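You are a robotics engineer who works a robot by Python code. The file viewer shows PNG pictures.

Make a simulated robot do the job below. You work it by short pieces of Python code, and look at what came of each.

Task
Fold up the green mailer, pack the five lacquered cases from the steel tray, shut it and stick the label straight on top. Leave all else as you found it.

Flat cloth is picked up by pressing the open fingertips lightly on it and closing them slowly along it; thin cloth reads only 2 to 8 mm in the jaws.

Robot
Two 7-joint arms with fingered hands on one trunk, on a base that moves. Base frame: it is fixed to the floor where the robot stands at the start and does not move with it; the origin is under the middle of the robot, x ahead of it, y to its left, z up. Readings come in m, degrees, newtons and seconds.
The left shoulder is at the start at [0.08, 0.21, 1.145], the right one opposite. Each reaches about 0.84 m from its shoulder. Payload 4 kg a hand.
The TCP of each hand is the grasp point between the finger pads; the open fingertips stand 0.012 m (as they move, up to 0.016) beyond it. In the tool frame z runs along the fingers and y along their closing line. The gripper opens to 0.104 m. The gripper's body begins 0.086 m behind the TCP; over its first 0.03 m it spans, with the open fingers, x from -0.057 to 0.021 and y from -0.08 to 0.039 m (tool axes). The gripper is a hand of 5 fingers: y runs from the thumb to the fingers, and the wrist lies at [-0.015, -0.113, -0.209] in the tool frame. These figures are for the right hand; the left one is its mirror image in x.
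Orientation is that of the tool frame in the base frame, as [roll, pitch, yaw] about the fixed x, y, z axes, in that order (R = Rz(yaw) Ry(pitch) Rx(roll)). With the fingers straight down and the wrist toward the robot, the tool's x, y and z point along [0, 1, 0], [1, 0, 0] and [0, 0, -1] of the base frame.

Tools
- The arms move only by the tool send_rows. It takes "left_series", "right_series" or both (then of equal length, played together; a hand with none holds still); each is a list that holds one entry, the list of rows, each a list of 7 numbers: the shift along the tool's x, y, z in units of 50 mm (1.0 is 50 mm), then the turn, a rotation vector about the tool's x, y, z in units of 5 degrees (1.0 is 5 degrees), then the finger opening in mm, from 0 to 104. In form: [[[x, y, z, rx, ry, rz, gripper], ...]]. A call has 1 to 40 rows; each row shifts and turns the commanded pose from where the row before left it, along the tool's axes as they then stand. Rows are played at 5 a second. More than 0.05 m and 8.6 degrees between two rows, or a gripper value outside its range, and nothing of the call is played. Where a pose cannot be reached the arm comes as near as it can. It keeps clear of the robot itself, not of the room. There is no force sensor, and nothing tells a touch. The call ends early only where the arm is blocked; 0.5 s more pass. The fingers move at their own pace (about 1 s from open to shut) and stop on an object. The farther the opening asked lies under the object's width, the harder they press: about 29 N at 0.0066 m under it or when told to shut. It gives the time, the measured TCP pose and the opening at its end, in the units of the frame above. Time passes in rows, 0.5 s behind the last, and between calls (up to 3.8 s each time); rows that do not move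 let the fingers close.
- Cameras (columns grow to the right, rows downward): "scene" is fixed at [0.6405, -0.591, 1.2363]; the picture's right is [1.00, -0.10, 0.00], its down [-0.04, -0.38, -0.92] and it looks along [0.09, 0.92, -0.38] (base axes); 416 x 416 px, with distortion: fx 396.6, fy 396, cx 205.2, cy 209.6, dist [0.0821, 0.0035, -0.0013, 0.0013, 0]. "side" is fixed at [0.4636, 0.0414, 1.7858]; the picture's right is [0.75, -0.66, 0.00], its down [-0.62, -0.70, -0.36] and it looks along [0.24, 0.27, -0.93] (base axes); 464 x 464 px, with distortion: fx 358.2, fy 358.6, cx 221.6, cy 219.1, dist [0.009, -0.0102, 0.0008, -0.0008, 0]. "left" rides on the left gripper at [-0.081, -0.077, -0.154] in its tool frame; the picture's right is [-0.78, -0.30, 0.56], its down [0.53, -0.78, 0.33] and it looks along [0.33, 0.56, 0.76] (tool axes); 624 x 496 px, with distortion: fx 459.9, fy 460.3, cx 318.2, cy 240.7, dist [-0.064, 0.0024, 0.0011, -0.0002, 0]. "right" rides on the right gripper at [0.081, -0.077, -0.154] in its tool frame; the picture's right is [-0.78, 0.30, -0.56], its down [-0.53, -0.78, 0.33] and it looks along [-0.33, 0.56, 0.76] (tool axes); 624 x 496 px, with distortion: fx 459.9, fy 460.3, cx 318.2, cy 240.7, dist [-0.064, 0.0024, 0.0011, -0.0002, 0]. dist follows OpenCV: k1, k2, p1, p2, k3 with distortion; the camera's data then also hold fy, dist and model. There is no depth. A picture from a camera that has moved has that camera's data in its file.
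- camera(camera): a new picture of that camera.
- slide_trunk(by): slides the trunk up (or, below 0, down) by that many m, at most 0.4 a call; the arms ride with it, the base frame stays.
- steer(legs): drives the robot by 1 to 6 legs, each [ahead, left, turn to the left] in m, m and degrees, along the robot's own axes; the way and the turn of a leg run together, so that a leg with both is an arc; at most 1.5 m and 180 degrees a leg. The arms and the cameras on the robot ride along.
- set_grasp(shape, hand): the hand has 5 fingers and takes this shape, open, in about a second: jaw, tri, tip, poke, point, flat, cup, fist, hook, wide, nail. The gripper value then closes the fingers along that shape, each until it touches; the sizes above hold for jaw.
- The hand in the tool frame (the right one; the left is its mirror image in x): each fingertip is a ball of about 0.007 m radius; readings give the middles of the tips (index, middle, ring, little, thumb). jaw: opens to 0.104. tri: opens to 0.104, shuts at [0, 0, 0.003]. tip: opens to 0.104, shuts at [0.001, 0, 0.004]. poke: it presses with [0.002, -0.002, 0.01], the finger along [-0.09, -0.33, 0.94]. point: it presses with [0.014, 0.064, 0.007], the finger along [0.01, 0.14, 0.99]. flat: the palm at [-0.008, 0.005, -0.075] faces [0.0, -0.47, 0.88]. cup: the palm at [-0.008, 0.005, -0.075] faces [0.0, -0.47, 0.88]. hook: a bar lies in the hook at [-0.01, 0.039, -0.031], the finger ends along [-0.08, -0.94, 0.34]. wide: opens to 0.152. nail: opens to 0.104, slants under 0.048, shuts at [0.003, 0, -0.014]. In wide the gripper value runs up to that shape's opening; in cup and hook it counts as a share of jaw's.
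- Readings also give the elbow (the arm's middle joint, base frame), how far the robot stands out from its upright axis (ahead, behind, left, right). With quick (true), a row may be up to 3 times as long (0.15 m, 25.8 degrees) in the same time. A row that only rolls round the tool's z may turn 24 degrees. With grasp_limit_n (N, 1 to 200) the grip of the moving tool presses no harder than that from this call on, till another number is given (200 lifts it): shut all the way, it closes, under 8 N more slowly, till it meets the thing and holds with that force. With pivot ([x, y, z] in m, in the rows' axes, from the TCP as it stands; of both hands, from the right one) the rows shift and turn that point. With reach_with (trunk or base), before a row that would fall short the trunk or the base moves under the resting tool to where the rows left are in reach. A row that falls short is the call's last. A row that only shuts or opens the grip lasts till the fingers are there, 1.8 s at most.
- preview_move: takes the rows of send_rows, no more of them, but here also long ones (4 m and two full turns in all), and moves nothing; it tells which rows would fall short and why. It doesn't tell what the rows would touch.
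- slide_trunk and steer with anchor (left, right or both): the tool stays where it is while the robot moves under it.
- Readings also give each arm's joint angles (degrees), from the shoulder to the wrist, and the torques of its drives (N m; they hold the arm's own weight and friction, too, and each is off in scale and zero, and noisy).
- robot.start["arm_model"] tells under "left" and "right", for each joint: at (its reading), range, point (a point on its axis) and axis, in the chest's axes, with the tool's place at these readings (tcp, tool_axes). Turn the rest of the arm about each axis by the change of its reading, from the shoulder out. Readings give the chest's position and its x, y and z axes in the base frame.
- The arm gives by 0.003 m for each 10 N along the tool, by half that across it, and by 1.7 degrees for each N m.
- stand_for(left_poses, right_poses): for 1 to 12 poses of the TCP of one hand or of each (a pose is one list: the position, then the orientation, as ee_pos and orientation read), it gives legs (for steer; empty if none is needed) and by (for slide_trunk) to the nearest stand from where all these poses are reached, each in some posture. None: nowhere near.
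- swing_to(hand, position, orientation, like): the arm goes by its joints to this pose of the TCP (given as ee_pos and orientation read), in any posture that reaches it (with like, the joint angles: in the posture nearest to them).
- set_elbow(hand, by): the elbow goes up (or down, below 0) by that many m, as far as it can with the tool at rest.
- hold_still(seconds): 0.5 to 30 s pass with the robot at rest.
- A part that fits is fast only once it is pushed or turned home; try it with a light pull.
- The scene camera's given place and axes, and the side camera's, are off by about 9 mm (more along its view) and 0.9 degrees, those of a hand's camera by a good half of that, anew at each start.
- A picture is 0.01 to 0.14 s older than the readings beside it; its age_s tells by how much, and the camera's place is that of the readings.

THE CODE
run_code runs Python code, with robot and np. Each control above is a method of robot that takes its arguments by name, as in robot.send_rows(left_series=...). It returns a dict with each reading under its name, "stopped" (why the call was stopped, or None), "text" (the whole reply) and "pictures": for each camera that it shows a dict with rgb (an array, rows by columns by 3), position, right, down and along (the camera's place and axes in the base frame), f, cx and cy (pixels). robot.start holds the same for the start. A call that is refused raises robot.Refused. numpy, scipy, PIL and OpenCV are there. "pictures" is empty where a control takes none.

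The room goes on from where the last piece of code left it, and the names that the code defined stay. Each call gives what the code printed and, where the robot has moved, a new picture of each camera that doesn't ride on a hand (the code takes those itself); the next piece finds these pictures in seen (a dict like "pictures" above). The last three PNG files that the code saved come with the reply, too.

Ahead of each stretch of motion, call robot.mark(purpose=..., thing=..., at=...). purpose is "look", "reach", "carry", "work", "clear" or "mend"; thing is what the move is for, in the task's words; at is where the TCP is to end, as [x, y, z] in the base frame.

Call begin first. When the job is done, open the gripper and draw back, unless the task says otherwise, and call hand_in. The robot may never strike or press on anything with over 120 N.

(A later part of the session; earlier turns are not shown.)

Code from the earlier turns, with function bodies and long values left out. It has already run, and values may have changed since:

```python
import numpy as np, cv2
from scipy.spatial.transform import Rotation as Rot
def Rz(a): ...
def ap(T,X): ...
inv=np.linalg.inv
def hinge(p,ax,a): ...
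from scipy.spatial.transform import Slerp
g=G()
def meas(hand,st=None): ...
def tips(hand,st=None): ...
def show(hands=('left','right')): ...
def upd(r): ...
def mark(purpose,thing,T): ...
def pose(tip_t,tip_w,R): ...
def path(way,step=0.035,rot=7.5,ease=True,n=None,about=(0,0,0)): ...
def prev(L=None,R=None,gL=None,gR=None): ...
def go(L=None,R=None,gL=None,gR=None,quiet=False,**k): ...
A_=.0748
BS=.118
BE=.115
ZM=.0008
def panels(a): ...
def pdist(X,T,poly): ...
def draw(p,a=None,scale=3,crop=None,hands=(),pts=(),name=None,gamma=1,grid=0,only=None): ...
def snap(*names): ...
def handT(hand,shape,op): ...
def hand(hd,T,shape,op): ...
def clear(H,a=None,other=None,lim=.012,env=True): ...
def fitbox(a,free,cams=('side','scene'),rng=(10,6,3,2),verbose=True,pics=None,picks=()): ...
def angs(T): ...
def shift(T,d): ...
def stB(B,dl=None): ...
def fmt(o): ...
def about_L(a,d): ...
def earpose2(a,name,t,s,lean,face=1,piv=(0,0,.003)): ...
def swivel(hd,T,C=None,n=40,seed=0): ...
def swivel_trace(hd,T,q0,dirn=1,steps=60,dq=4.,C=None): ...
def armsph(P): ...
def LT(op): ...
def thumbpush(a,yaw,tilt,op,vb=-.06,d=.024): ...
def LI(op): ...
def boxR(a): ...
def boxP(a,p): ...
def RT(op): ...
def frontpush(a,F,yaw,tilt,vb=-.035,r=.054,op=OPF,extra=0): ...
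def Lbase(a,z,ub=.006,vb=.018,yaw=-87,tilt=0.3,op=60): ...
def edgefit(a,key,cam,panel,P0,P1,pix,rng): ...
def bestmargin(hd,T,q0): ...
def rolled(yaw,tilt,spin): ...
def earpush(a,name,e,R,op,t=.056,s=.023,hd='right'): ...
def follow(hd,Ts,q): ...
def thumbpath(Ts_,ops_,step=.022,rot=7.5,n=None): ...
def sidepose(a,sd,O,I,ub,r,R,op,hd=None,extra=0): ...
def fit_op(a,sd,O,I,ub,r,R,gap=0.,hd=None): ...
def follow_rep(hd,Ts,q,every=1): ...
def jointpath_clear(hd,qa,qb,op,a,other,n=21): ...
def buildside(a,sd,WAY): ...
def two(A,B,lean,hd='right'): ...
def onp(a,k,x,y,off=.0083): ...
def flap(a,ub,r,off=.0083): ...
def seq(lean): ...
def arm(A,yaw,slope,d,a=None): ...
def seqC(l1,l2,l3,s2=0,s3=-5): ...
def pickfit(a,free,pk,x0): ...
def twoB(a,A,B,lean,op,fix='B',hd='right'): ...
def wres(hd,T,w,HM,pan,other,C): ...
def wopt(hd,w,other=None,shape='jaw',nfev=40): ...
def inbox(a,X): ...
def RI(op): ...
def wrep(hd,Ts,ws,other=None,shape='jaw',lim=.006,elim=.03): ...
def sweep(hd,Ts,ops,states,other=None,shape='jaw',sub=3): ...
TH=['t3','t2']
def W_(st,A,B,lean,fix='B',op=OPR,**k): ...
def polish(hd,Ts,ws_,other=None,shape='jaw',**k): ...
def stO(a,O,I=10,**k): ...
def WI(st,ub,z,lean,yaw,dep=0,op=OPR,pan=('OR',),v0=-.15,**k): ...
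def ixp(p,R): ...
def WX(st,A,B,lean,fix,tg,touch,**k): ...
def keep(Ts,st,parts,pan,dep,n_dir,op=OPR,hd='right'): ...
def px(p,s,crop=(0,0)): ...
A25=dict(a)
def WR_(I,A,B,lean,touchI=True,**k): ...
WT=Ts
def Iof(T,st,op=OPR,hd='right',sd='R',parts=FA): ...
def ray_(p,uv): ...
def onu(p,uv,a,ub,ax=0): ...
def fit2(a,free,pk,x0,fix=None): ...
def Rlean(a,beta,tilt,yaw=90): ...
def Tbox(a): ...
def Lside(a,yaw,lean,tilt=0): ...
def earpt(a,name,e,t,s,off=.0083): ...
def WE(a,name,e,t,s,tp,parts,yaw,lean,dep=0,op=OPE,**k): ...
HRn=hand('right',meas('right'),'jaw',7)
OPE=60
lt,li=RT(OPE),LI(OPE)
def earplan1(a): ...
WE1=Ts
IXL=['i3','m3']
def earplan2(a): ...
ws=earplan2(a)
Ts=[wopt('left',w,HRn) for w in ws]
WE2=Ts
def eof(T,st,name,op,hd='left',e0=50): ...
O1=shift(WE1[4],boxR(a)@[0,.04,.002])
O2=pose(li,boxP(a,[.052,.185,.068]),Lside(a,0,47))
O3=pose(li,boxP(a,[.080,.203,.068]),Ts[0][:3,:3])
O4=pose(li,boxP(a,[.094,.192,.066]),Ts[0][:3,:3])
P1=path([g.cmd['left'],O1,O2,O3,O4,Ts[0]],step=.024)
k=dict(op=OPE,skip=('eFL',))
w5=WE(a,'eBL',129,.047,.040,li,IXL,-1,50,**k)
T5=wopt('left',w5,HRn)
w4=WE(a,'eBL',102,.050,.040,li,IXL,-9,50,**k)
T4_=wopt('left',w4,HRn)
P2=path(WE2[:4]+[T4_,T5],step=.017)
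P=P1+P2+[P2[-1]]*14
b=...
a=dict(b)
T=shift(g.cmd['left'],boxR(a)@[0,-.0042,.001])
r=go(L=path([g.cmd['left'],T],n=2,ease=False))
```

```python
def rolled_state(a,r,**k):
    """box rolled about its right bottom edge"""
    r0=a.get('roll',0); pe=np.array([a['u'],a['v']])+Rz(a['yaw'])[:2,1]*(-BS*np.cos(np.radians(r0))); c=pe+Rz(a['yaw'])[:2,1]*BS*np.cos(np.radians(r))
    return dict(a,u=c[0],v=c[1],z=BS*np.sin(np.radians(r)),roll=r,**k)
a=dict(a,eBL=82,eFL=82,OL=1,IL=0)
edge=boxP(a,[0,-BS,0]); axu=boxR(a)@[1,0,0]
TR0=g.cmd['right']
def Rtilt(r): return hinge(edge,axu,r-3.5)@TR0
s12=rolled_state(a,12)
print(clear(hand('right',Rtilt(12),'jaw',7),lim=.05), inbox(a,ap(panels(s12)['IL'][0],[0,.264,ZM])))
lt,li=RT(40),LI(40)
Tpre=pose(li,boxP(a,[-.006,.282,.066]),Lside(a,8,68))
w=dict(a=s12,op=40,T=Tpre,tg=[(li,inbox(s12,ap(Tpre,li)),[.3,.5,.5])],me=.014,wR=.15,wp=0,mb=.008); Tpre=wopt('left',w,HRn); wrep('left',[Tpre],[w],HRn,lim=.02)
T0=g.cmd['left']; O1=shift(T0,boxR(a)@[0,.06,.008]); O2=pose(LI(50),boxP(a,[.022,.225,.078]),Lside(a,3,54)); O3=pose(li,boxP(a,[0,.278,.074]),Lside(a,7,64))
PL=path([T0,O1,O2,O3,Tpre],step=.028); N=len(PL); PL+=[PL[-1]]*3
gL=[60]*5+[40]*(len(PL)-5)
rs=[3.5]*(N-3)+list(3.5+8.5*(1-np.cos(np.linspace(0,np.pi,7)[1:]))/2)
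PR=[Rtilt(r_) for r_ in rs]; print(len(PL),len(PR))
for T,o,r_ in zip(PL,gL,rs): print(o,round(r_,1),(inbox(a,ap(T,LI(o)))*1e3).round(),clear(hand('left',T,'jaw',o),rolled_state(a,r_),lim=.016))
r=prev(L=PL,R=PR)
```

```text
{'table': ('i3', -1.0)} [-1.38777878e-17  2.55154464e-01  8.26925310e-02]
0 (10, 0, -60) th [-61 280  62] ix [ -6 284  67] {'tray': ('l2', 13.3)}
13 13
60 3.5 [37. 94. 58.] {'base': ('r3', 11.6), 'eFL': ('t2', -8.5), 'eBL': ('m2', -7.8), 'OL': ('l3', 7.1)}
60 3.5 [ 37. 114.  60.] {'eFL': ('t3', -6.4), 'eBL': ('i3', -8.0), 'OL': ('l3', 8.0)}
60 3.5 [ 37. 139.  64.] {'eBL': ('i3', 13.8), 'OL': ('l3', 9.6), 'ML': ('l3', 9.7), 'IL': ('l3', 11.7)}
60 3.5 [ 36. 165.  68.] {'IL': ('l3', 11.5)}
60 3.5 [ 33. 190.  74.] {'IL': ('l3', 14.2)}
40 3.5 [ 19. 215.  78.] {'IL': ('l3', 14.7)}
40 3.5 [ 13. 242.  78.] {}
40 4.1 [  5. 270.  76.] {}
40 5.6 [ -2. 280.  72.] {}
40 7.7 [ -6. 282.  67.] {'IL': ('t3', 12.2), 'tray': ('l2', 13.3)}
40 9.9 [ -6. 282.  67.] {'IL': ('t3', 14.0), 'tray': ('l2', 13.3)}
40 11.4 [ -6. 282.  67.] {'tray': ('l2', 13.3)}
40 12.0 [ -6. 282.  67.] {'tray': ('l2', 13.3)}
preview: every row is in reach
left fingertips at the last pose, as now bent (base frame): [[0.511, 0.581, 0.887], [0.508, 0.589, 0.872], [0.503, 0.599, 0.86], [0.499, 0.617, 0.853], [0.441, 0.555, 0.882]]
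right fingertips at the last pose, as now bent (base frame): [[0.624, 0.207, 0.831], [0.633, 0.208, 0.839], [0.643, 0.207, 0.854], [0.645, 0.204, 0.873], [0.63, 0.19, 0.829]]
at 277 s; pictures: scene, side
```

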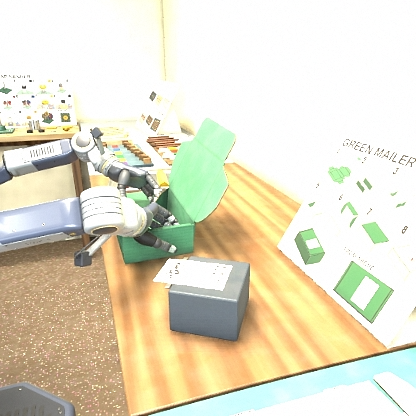

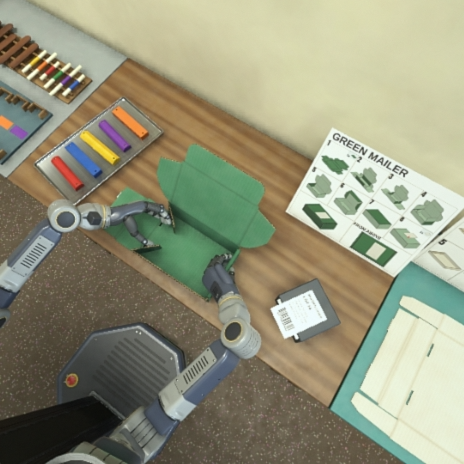

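```python
mark('reach','green mailer: left side wall (right hand tips the box)',PL[-1])
r=go(L=PL,R=PR,gL=gL,gR=0)
snap()
b=fitbox(s12,['u','v','z','roll','yaw','B','F','OL','Lid'],rng=(8,5,3,2))
draw(g.pics['left'],b,scale=1.5,name='a.png',gamma=.7)
draw(g.pics['side'],b,scale=5,crop=(90,150,300,340),name='b.png',gamma=.8)
```

```text
t 280.7 stopped None chest [-0.561  0.003  0.393]
left tcp [-0.1124  0.2563  0.0614] err [ 1.9 -0.1 -2. ] [-0.2 -0.1 -0.1] gap 0.04 q [91.9, 9.2, -54.7, 91.7, 72.5, -79.4, -6.6] elbow [-0.5    0.248  0.096]
   tips [[-0.0851, 0.2545, 0.0647], [-0.0865, 0.2638, 0.0502], [-0.0873, 0.2741, 0.0375], [-0.0882, 0.2925, 0.0308], [-0.1399, 0.2491, 0.0598]]
   tool tips [[-0.0061, 0.0266, 0.0042], [0.0112, 0.0268, 0.0031], [0.0273, 0.0278, 0.0005], [0.0422, 0.0302, -0.0121], [0.0002, -0.0283, 0.0027]] tau [0.16, 4.12, 1.09, 5.52, 1.24, 0.21, -0.08]
right tcp [-0.048  -0.1434  0.0231] err [ 3.3 -2.4 11.6] [-0.3  1.  -0. ] gap 0.0069 q [-8.8, 6.6, 26.4, 91.3, 58.9, -75.1, -127.1] elbow [-0.466 -0.199  0.093]
   tips [[-0.049, -0.1347, 0.0209], [-0.0394, -0.1356, 0.0297], [-0.0301, -0.1389, 0.0441], [-0.0275, -0.1424, 0.0642], [-0.0456, -0.1522, 0.0197]]
   tool tips [[0.0033, 0.0081, 0.0021], [-0.0098, 0.0086, 0.0031], [-0.0269, 0.0077, -0.0003], [-0.0435, 0.008, -0.0123], [-0.0002, -0.0094, 0.0026]] tau [-1.04, 0.27, -1.78, -0.37, -1.67, -0.45, -0.51]
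fit {'u': (-73.1, 0.1), 'v': (-27.0, 0.3), 'z': (24.3, 0.2), 'roll': (12.9, 0.1), 'yaw': (1.7, 0.1), 'B': (87.6, 0.3), 'F': (84.9, 0.2), 'OL': (-0.4, 0.4), 'Lid': (-25.2, 0.4)} [('side', 388, 0.96), ('scene', 278, 0.55)]
at 281 s; pictures: scene, side, a.png, b.png
```

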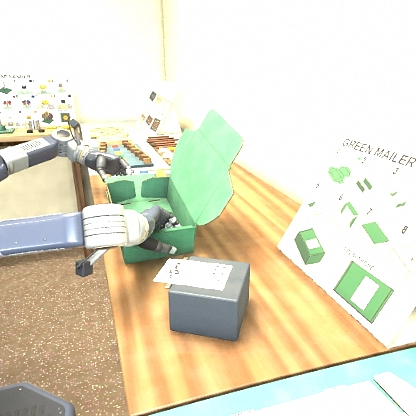

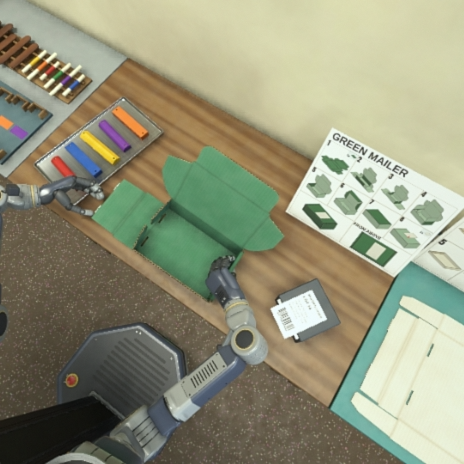

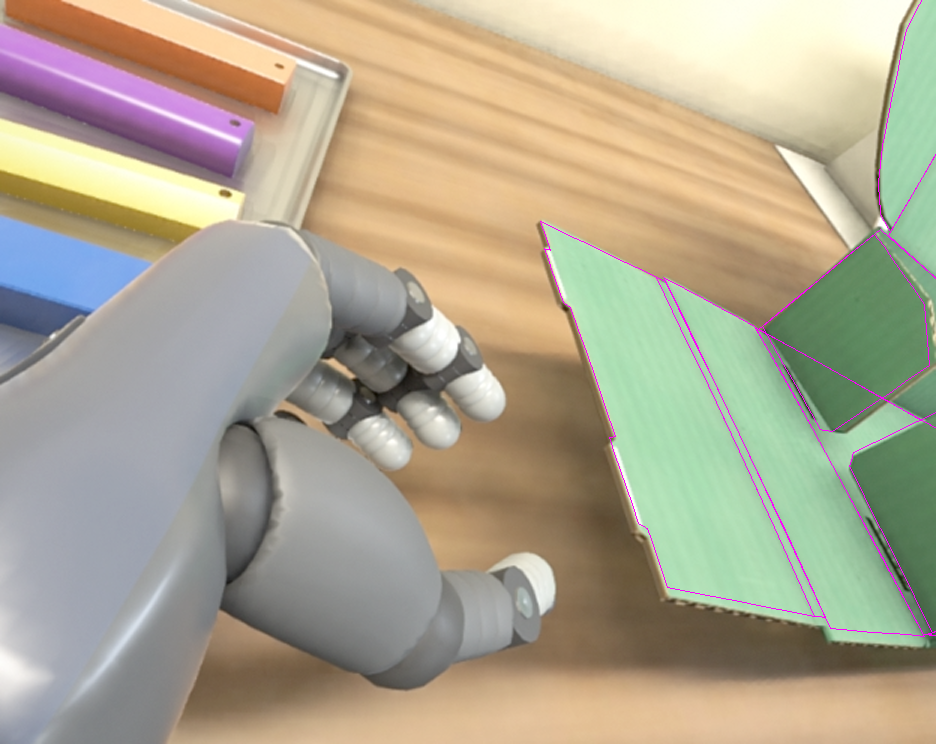

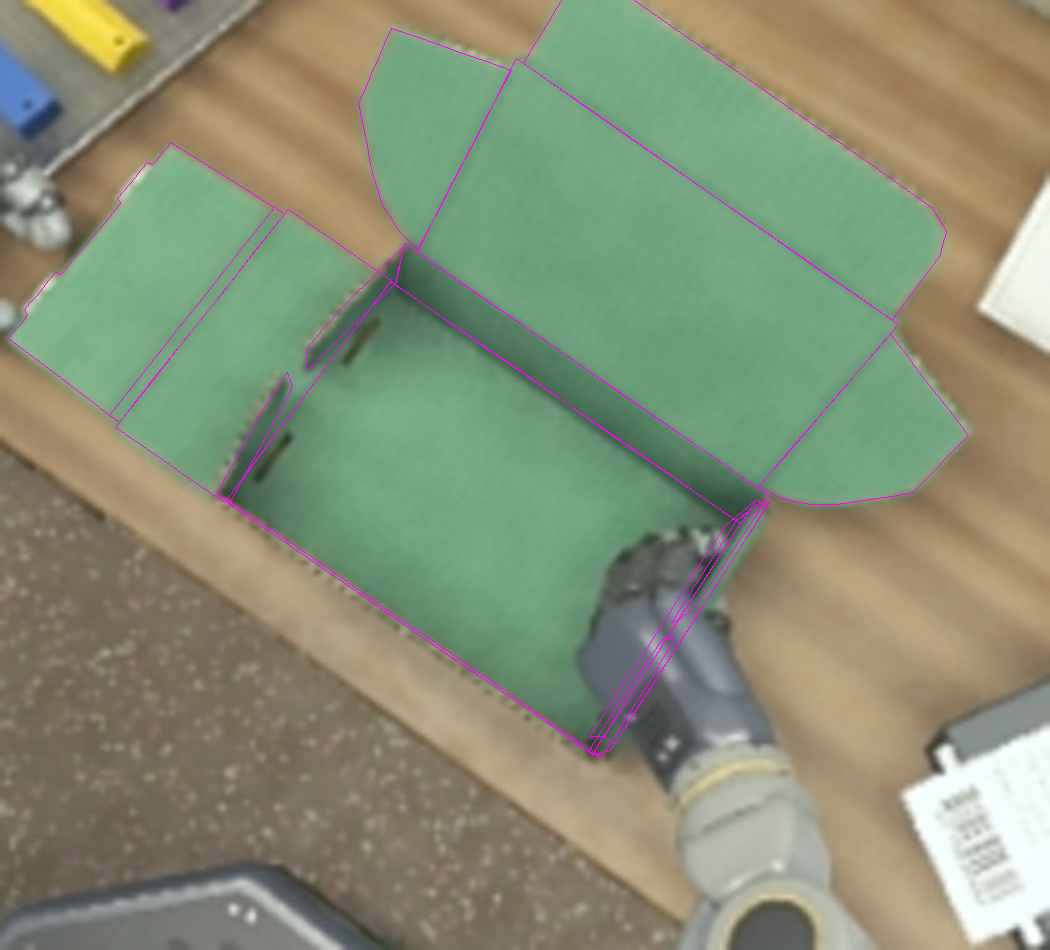

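```python
A33=dict(b,eBL=83,eFL=83); a0=rolled_state(A33,0); a=a0; print({k:round(a0[k],4) for k in ('u','v','z','yaw')})
Mv=np.diag([1,-1,1,1.]); Mx=np.diag([-1,1,1,1.])
def mirT(TR,aold,anew): return Tbox(anew)@Mv@inv(Tbox(aold))@TR@Mx
WTL=[mirT(T,A25,a0) for T in WT]
HRn=hand('right',Rtilt(0),'jaw',7)
FA=['i3','m3','r3','i2','m2','r2']
def WLf(r,O,I,ub,z,R,v0,dep=0):
    st=rolled_state(A33,r,OL=O,IL=I); T=pose(li,boxP(a0,[ub,v0,z]),R); p=inbox(st,ap(T,li))
    return dict(a=st,op=40,T=T,tg=[(li,p,[1,.03,1])],touch=[(['i3','i2'],'IL',dep)],may=[(TH+FA,['IL','ML','OL'])],wp=0,wR=.2,me=.014,skip=('eFL','eBL'))
Rp=g.cmd['left'][:3,:3]; Re=WTL[2][:3,:3]; sl=Slerp([0,1],Rot.from_matrix([Rp,Re]))
ws=[WLf(12.9,0,0,-.004,.071,Rp,.240),WLf(9.5,16,3,.002,.079,sl(.12).as_matrix(),.228),WLf(5.5,36,8,.012,.086,sl(.32).as_matrix(),.205),WLf(1.5,57,13,.024,.090,sl(.55).as_matrix(),.175),WLf(0,75,16,.036,.091,sl(.8).as_matrix(),.145)]
Ts=[wopt('left',w,HRn) for w in ws]; wrep('left',Ts,ws,HRn); WLF=Ts; wsLF=ws
nvL=boxR(a0)@[0,-1,0]
sL=dict(a0,OL=91,eBL=90,eFL=90)
WTL=keep(WTL,sL,TH,'OL',.002,nvL,hd='left')
for T in WTL: print(angs(T),(inbox(a0,ap(T,lt))*1e3).round(),(inbox(a0,ap(T,li))*1e3).round(),Iof(T,sL,40,'left','L'),clear(hand('left',T,'jaw',40),dict(sL,IL=Iof(T,sL,40,'left','L')),HRn,lim=.008))
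PL=path([g.cmd['left']]+WLF+WTL[2:7],step=.017,about=li)
follow_rep('left',PL,g.st['left_joint angles'],3); print(len(PL))
```

```text
{'u': np.float64(-0.0732), 'v': np.float64(-0.024), 'z': np.float64(0.0), 'yaw': 1.729}
0 (10, 0, -60) th [-59 241  66] ix [ -4 245  71] {'IL': ('t2', -0.2)}
1 (2, 9, -56) th [-52 219  70] ix [  2 222  79] {'IL': ('i2', 0.1)}
2 (-6, 19, -55) th [-41 192  72] ix [ 12 194  86] {'IL': ('i3', 0.0)}
3 (-15, 29, -49) th [-27 170  69] ix [ 24 171  90] {'ML': ('t3', 5.4), 'IL': ('i3', 0.0)}
4 (-21, 37, -43) th [-12 146  63] ix [ 36 144  91] {'OL': ('t3', 2.2), 'ML': ('t3', 2.3), 'IL': ('i3', 0.0)}
(18, -6, -55) [ 24. 123.  53.] [ 79. 130.  54.] 0 {'B': ('i3', 7.6), 'eBL': ('t3', 0.1), 'OL': ('t3', -2.0)}
(-3, 23, -51) [ 10. 123.  57.] [ 62. 131.  74.] 0 {'eBL': ('t3', 0.1), 'OL': ('t3', -2.0), 'ML': ('t3', 6.1), 'IL': ('i3', 6.9)}
(-25, 43, -37) [  6. 123.  59.] [ 50. 120.  91.] 14.0 {'eBL': ('t3', 1.2), 'OL': ('t3', -2.0), 'ML': ('t3', 4.6), 'IL': ('i3', -0.2)}
(-45, 47, -21) [  3. 123.  60.] [ 35. 101.  99.] 46.0 {'eFL': ('t3', 7.1), 'eBL': ('t3', 2.5), 'OL': ('t3', -2.0), 'ML': ('t3', 3.7), 'IL': ('i3', -0.0)}
(-64, 41, -8) [ -0. 124.  60.] [16. 84. 95.] 67.0 {'eFL': ('t3', 4.8), 'eBL': ('t3', 3.9), 'OL': ('t3', -2.0), 'ML': ('t3', 3.7), 'IL': ('i3', -0.2)}
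(-77, 32, 3) [ -2. 124.  57.] [ 0. 76. 85.] 85.0 {'eFL': ('t3', 3.0), 'eBL': ('t3', 4.2), 'OL': ('t3', -2.0), 'ML': ('t3', 6.0), 'IL': ('i3', -0.5)}
(-82, 26, 9) [ -4. 124.  50.] [-8. 73. 72.] 104.0 {'eFL': ('t3', 1.5), 'eBL': ('t3', 5.4), 'OL': ('t3', -2.0), 'IL': ('i3', -0.1)}
(-84, 21, 12) [ -4. 124.  40.] [-9. 71. 57.] 122.0 {'eFL': ('t3', 1.2), 'eBL': ('t3', 5.2), 'OL': ('t3', -2.0), 'IL': ('i3', -0.3)}
(-87, 11, 14) [ -4. 124.  32.] [-11.  70.  39.] 136.0 {'eFL': ('t3', 1.1), 'eBL': ('t3', 5.0), 'OL': ('t3', -2.0), 'IL': ('i3', -0.8)}
0 [ 87.   7. -49.  93.  70. -81.  -6.] 0.0 20 [-0.5   0.24  0.09]
3 [ 76.   0. -41.  99.  64. -78.  -7.] 0.0 31 [-0.5   0.2   0.09]
6 [ 68.  -5. -39. 101.  64. -67. -17.] 0.0 39 [-0.51  0.18  0.1 ]
9 [ 60.  -7. -42.  99.  69. -53. -34.] 0.0 47 [-0.52  0.17  0.1 ]
12 [ 56.  -1. -44.  93.  79. -52. -52.] 0.0 51 [-0.5   0.2   0.09]
15 [ 53.  10. -44.  88.  86. -64. -65.] 0.0 51 [-0.47  0.25  0.1 ]
18 [ 48.  22. -47.  83.  88. -73. -72.] 0.0 42 [-0.42  0.3   0.11]
21 [ 47.  29. -53.  84.  84. -76. -79.] 0.0 39 [-0.4   0.32  0.12]
23
at 281 s; pictures: none, as the robot has not moved
```

```python
PL=path([g.cmd['left']]+WLF+[WTL[2]],step=.016,about=li)
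vs=[inbox(a0,ap(T,li))[1] for T in PL]; vw=[inbox(a0,ap(T,li))[1] for T in WLF]
rs=np.interp(vs,vw[::-1],[-.8,.8,4.8,8.8,12])
PR=[Rtilt(r_) for r_ in rs]; print(np.round(vs,3),rs.round(1))
r=prev(L=PL,R=PR)
if 'short' not in r['text']:
    mark('work','green mailer: left side wall up',PL[-1])
    r=go(L=PL,R=PR,gR=0)
    snap()
    b=fitbox(dict(sL,IL=16),['u','v','z','roll','yaw','B','F','Lid'],rng=(6,4,3,2)); print(inbox(b,tips('left')).round(4))
    draw(g.pics['left'],b,scale=1.5,name='a.png',gamma=.7)
    draw(g.pics['side'],b,scale=5,crop=(90,150,300,340),name='b.png',gamma=.8)
    draw(g.pics['scene'],b,scale=5,crop=(70,110,270,290),name='c.png',gamma=1.3)
```

```text
[0.273 0.26  0.245 0.231 0.218 0.203 0.19  0.176 0.163 0.148 0.135 0.125
 0.12 ] [12.  12.  12.  10.4  8.3  6.2  4.1  1.7  0.3 -0.6 -0.8 -0.8 -0.8]
preview: every row is in reach
left fingertips at the last pose, as now bent (base frame): [[0.596, 0.437, 0.911], [0.599, 0.45, 0.901], [0.6, 0.465, 0.894], [0.598, 0.484, 0.893], [0.552, 0.428, 0.879]]
right fingertips at the last pose, as now bent (base frame): [[0.623, 0.209, 0.828], [0.632, 0.211, 0.837], [0.641, 0.214, 0.852], [0.643, 0.215, 0.871], [0.63, 0.192, 0.831]]
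t 283.7 stopped None chest [-0.56   0.002  0.393]
left tcp [-0.0484  0.1041  0.0753] err [ 0.3  1.4 -0.3] [-0.   0.3  0.1] gap 0.0389 q [82.4, -11.9, -62.8, 96.8, 67.8, -52.3, -44.0] elbow [-0.506  0.145  0.102]
   tips [[-0.0252, 0.0973, 0.0901], [-0.0208, 0.1116, 0.0811], [-0.0157, 0.1251, 0.0734], [-0.014, 0.1447, 0.073], [-0.0711, 0.1007, 0.0584]]
   tool tips [[-0.0061, 0.0271, 0.0058], [0.0112, 0.0268, 0.0031], [0.0273, 0.0278, 0.0005], [0.0422, 0.0302, -0.0121], [0.0002, -0.0283, 0.0027]] tau [-1.12, -1.62, -2.0, 6.58, 1.17, -0.27, -0.05]
right tcp [-0.0469 -0.1399  0.0208] err [ 4.5 -1.4 10.3] [ 0.8 -1.5 -0.1] gap 0.007 q [-11.9, 4.9, 23.0, 96.6, 48.1, -70.2, -125.8] elbow [-0.476 -0.199  0.096]
   tips [[-0.0485, -0.1302, 0.015], [-0.0389, -0.1343, 0.0277], [-0.0308, -0.1347, 0.0422], [-0.0291, -0.1322, 0.0605], [-0.0476, -0.1485, 0.0164]]
   tool tips [[0.0051, 0.0099, 0.0027], [-0.0106, 0.0052, 0.0017], [-0.0269, 0.0043, -0.0016], [-0.042, 0.0065, -0.0121], [0.0041, -0.0085, 0.0022]] tau [-0.76, -0.07, -1.38, -0.08, -1.27, -1.05, 0.1]
fit {'u': (-66.8, 0.3), 'v': (-44.3, 0.4), 'z': (9.7, 0.5), 'roll': (-1.5, 0.2), 'yaw': (-4.5, 0.1), 'B': (81.8, 0.8), 'F': (92.6, 0.9), 'Lid': (-7.6, 1.1)} [('side', 96, 2.51), ('scene', 173, 1.06)]
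[[ 0.0304  0.1445  0.0901]
 [ 0.0337  0.1591  0.0811]
 [ 0.0378  0.1729  0.0734]
 [ 0.0379  0.1926  0.073 ]
 [-0.0155  0.1443  0.0584]]
at 284 s; pictures: scene, side, a.png, b.png, c.png
```

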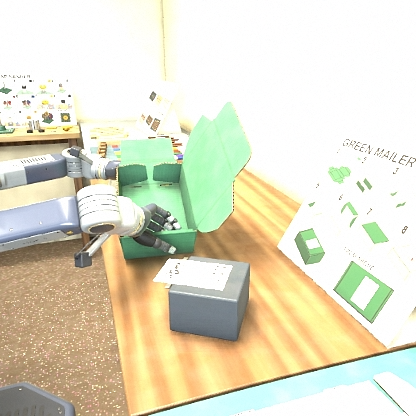

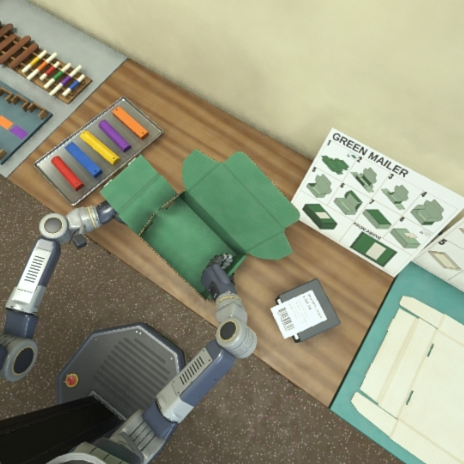

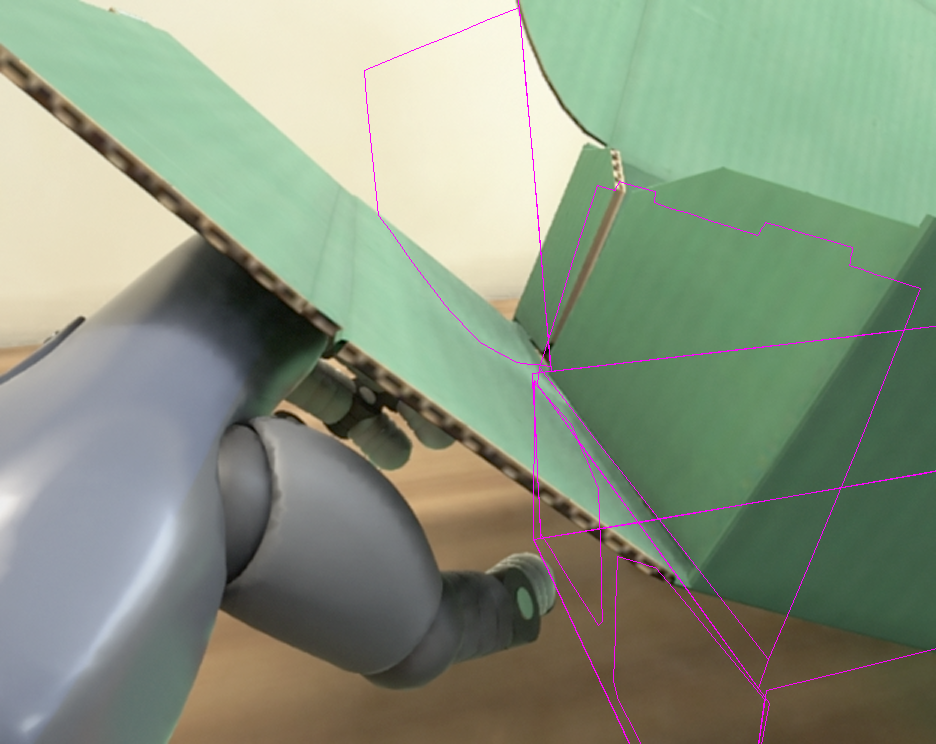

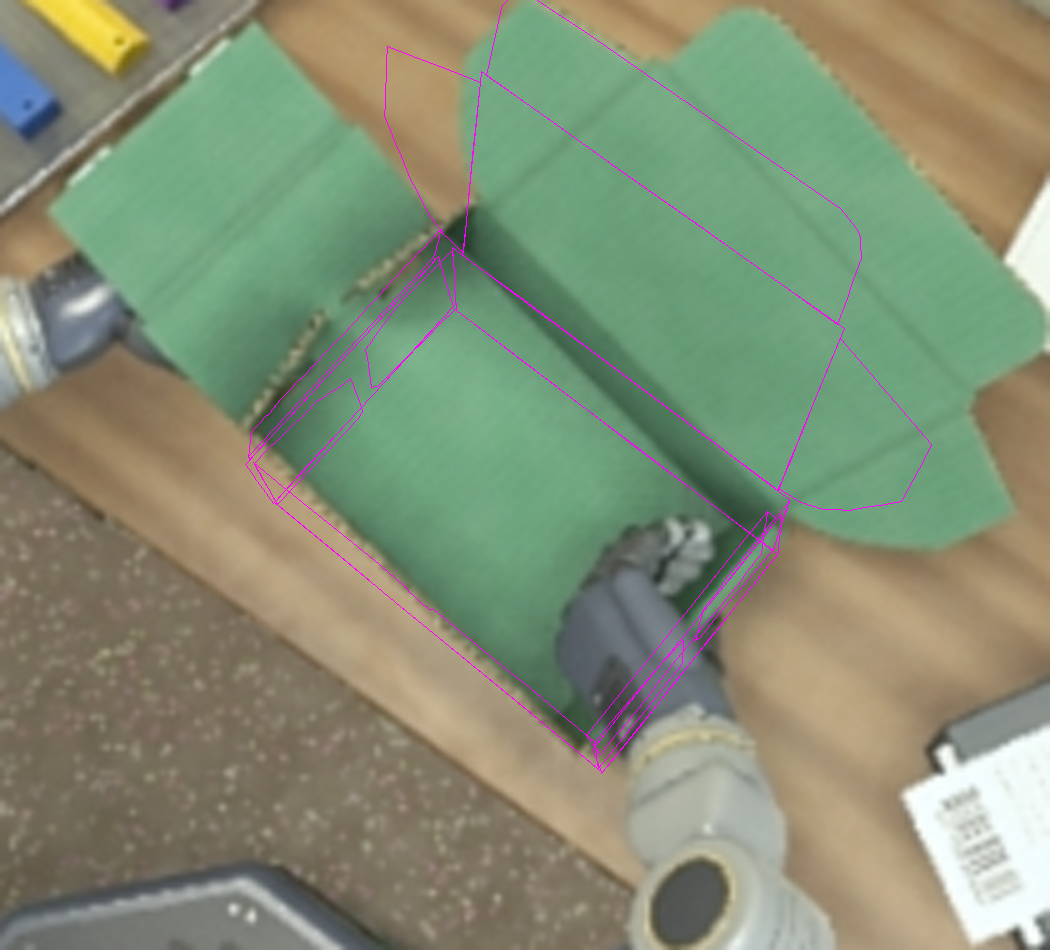

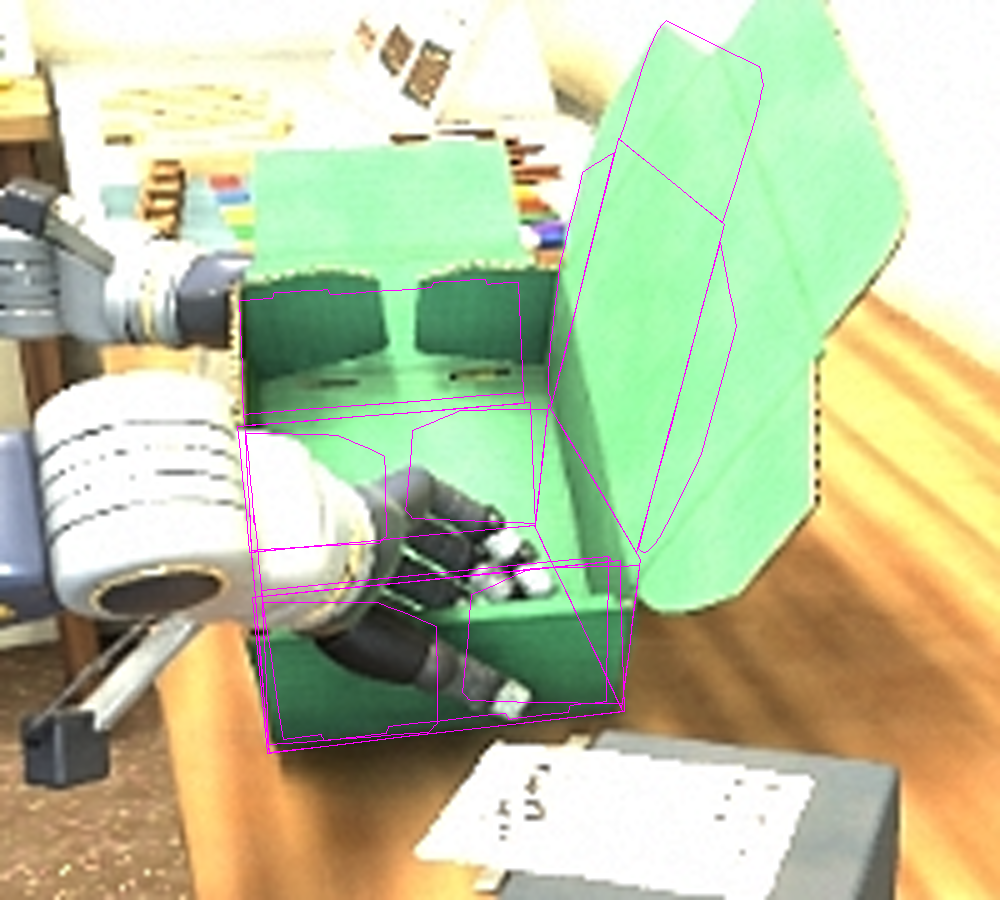

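```python
pk=[('side','IL',(-.0687,.261),px((48,210),5,(90,150))),('side','IL',(.0687,.261),px((255,25),5,(90,150))),('side','DR',(.26,-.167),px((1015,511),5,(90,150))),('side','B',(.144,.115),px((472,205),5,(90,150))),('side','B',(.144,-.115),px((790,503),5,(90,150))),
    ('scene','IL',(-.0687,.261),px((256,151),5,(70,110))),('scene','IL',(.0687,.261),px((502,142),5,(70,110))),('scene','OR',(.0755,-.118),px((624,711),5,(70,110))),('scene','OR',(-.0755,-.118),px((268,750),5,(70,110))),('scene','DR',(.26,-.167),px((816,355),5,(70,110)))]
b=fit2(dict(A33),['u','v','z','roll','yaw','OL','pitch'],pk,[-55,-35,45,22,-8,5,0])
b=fitbox(b,['u','v','z','roll','pitch','yaw','B','F','Lid','OL'],rng=(4,3,2)); A34=dict(b)
print(clear(hand('left',meas('left'),'jaw',40),b,lim=.01)); print(clear(hand('right',meas('right'),'jaw',7),b,lim=.005))
draw(g.pics['right'],b,scale=1.5,name='a.png',gamma=.7)
draw(g.pics['side'],b,scale=5,crop=(90,140,310,330),name='b.png',gamma=.8)
draw(g.pics['scene'],b,scale=5,crop=(70,90,270,290),name='c.png',gamma=1.3)
```

```text
{'u': -57.4, 'v': -35.4, 'z': 56.3, 'roll': 16.3, 'yaw': -7.0, 'OL': 28.5, 'pitch': -2.1} [ 2.   3.2  1.8  1.5  0.3 -3.3 -1.1 -1.4  2.3  2.  -1.1  2.7  0.4  0.5
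  1.1 -7.9  1.7 -6.7 -4.7  7.9]
fit {'u': (-57.3, 0.2), 'v': (-26.1, 0.3), 'z': (46.3, 0.3), 'roll': (24.0, 0.1), 'pitch': (-0.7, 0.2), 'yaw': (-6.7, 0.1), 'B': (86.2, 0.3), 'F': (86.4, 0.3), 'Lid': (-24.3, 0.4), 'OL': (19.1, 0.4)} [('side', 374, 0.63), ('scene', 281, 0.99)]
{'OL': ('i1', 2.8), 'ML': ('i1', 2.8), 'IL': ('palm', 0.9)}
{'base': ('i3', 2.6), 'eFR': ('t0', -2.0), 'eBR': ('t3', 0.2), 'OR': ('t0', -8.0), 'MR': ('t0', -8.0), 'IR': ('i3', -2.8)}
at 284 s; pictures: a.png, b.png, c.png
```

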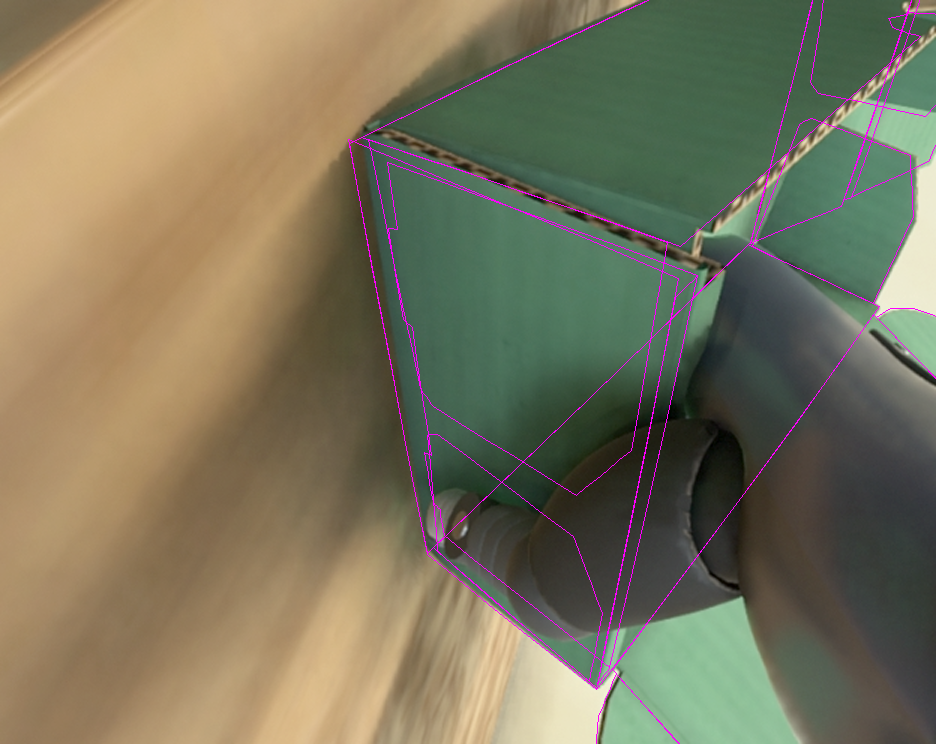

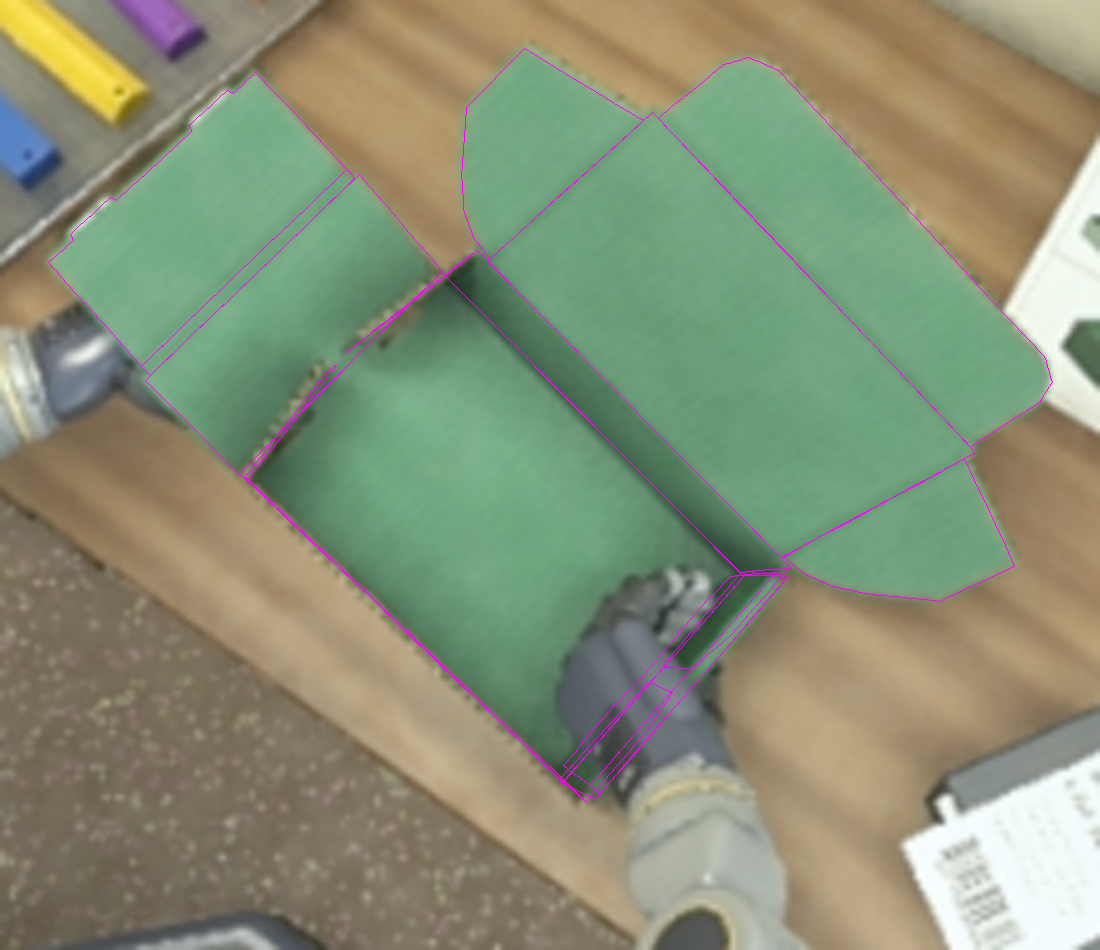

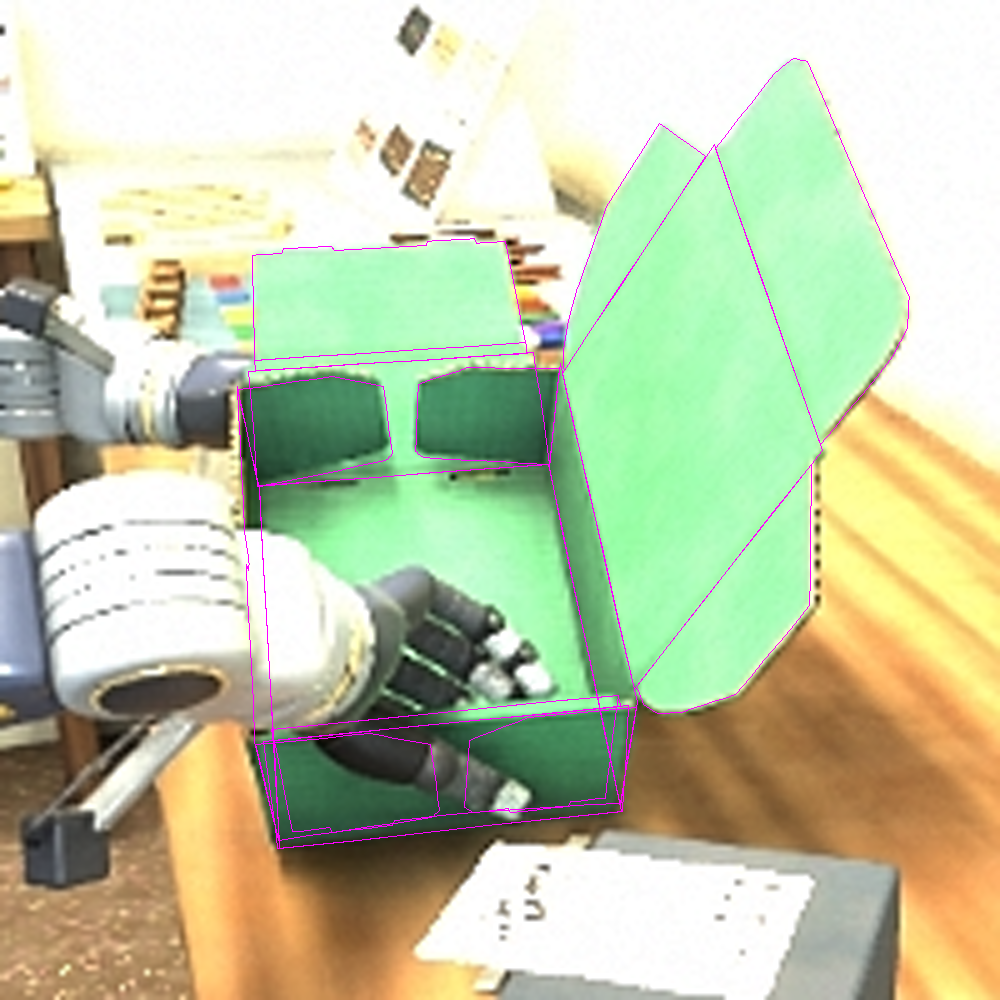

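```python
PL=path([g.cmd['left'],WLF[3],WLF[2],WLF[1]],step=.018,about=li); print(len(PL))
mark('mend','green mailer: let the tipped box down again',PL[-1])
r=go(L=PL); show(('right',))
snap()
b=fitbox(rolled_state(dict(A33,yaw=0),11,OL=14),['u','v','z','roll','yaw','B','F','Lid','OL'],rng=(12,8,5,3,2))
draw(g.pics['left'],b,scale=1.5,name='a.png',gamma=.7)
draw(g.pics['side'],b,scale=5,crop=(90,140,310,330),name='b.png',gamma=.8)
draw(g.pics['scene'],b,scale=5,crop=(70,90,270,290),name='c.png',gamma=1.3)
```

```text
9
t 286.0 stopped None chest [-0.56   0.003  0.393]
left tcp [-0.1048  0.1993  0.0741] err [0.4 0.5 0.1] [-0.   0.1 -0.3] gap 0.0403 q [85.9, -1.4, -51.7, 100.8, 62.6, -76.6, -8.7] elbow [-0.497  0.194  0.094]
   tips [[-0.0773, 0.1963, 0.0794], [-0.0781, 0.2074, 0.0654], [-0.0779, 0.2186, 0.0535], [-0.0782, 0.2375, 0.0482], [-0.1321, 0.1925, 0.07]]
   tool tips [[-0.0066, 0.027, 0.0047], [0.0112, 0.0268, 0.0031], [0.0273, 0.0278, 0.0005], [0.0422, 0.0302, -0.0121], [0.0002, -0.0283, 0.0027]] tau [-0.37, 1.93, -0.06, 6.17, 1.08, 0.39, -0.06]
t 286.0 stopped None chest [-0.56   0.003  0.393]
right tcp [-0.0459 -0.1375  0.0213] err [ 5.5  1.  10.8] [ 0.1 -0.8 -0.8] gap 0.0063 q [-12.4, 5.0, 22.6, 97.0, 46.5, -69.7, -123.9] elbow [-0.476 -0.199  0.096]
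   tips [[-0.0495, -0.1266, 0.013], [-0.0378, -0.1319, 0.028], [-0.0295, -0.1322, 0.0425], [-0.0276, -0.1295, 0.0607], [-0.0456, -0.1466, 0.0183]]
   tool tips [[0.0082, 0.0112, 0.0028], [-0.0106, 0.0052, 0.0017], [-0.0269, 0.0043, -0.0016], [-0.042, 0.0065, -0.0121], [0.0024, -0.009, 0.0022]] tau [0.81, -0.68, -0.18, -0.56, -1.88, -1.32, -0.05]
fit {'u': (-57.4, 0.2), 'v': (-20.4, 0.4), 'z': (33.2, 0.2), 'roll': (17.2, 0.1), 'yaw': (-6.1, 0.1), 'B': (87.1, 0.3), 'F': (85.8, 0.2), 'Lid': (-24.7, 0.4), 'OL': (6.0, 0.5)} [('side', 385, 0.93), ('scene', 283, 0.97)]
at 286 s; pictures: scene, side, a.png, b.png, c.png
```

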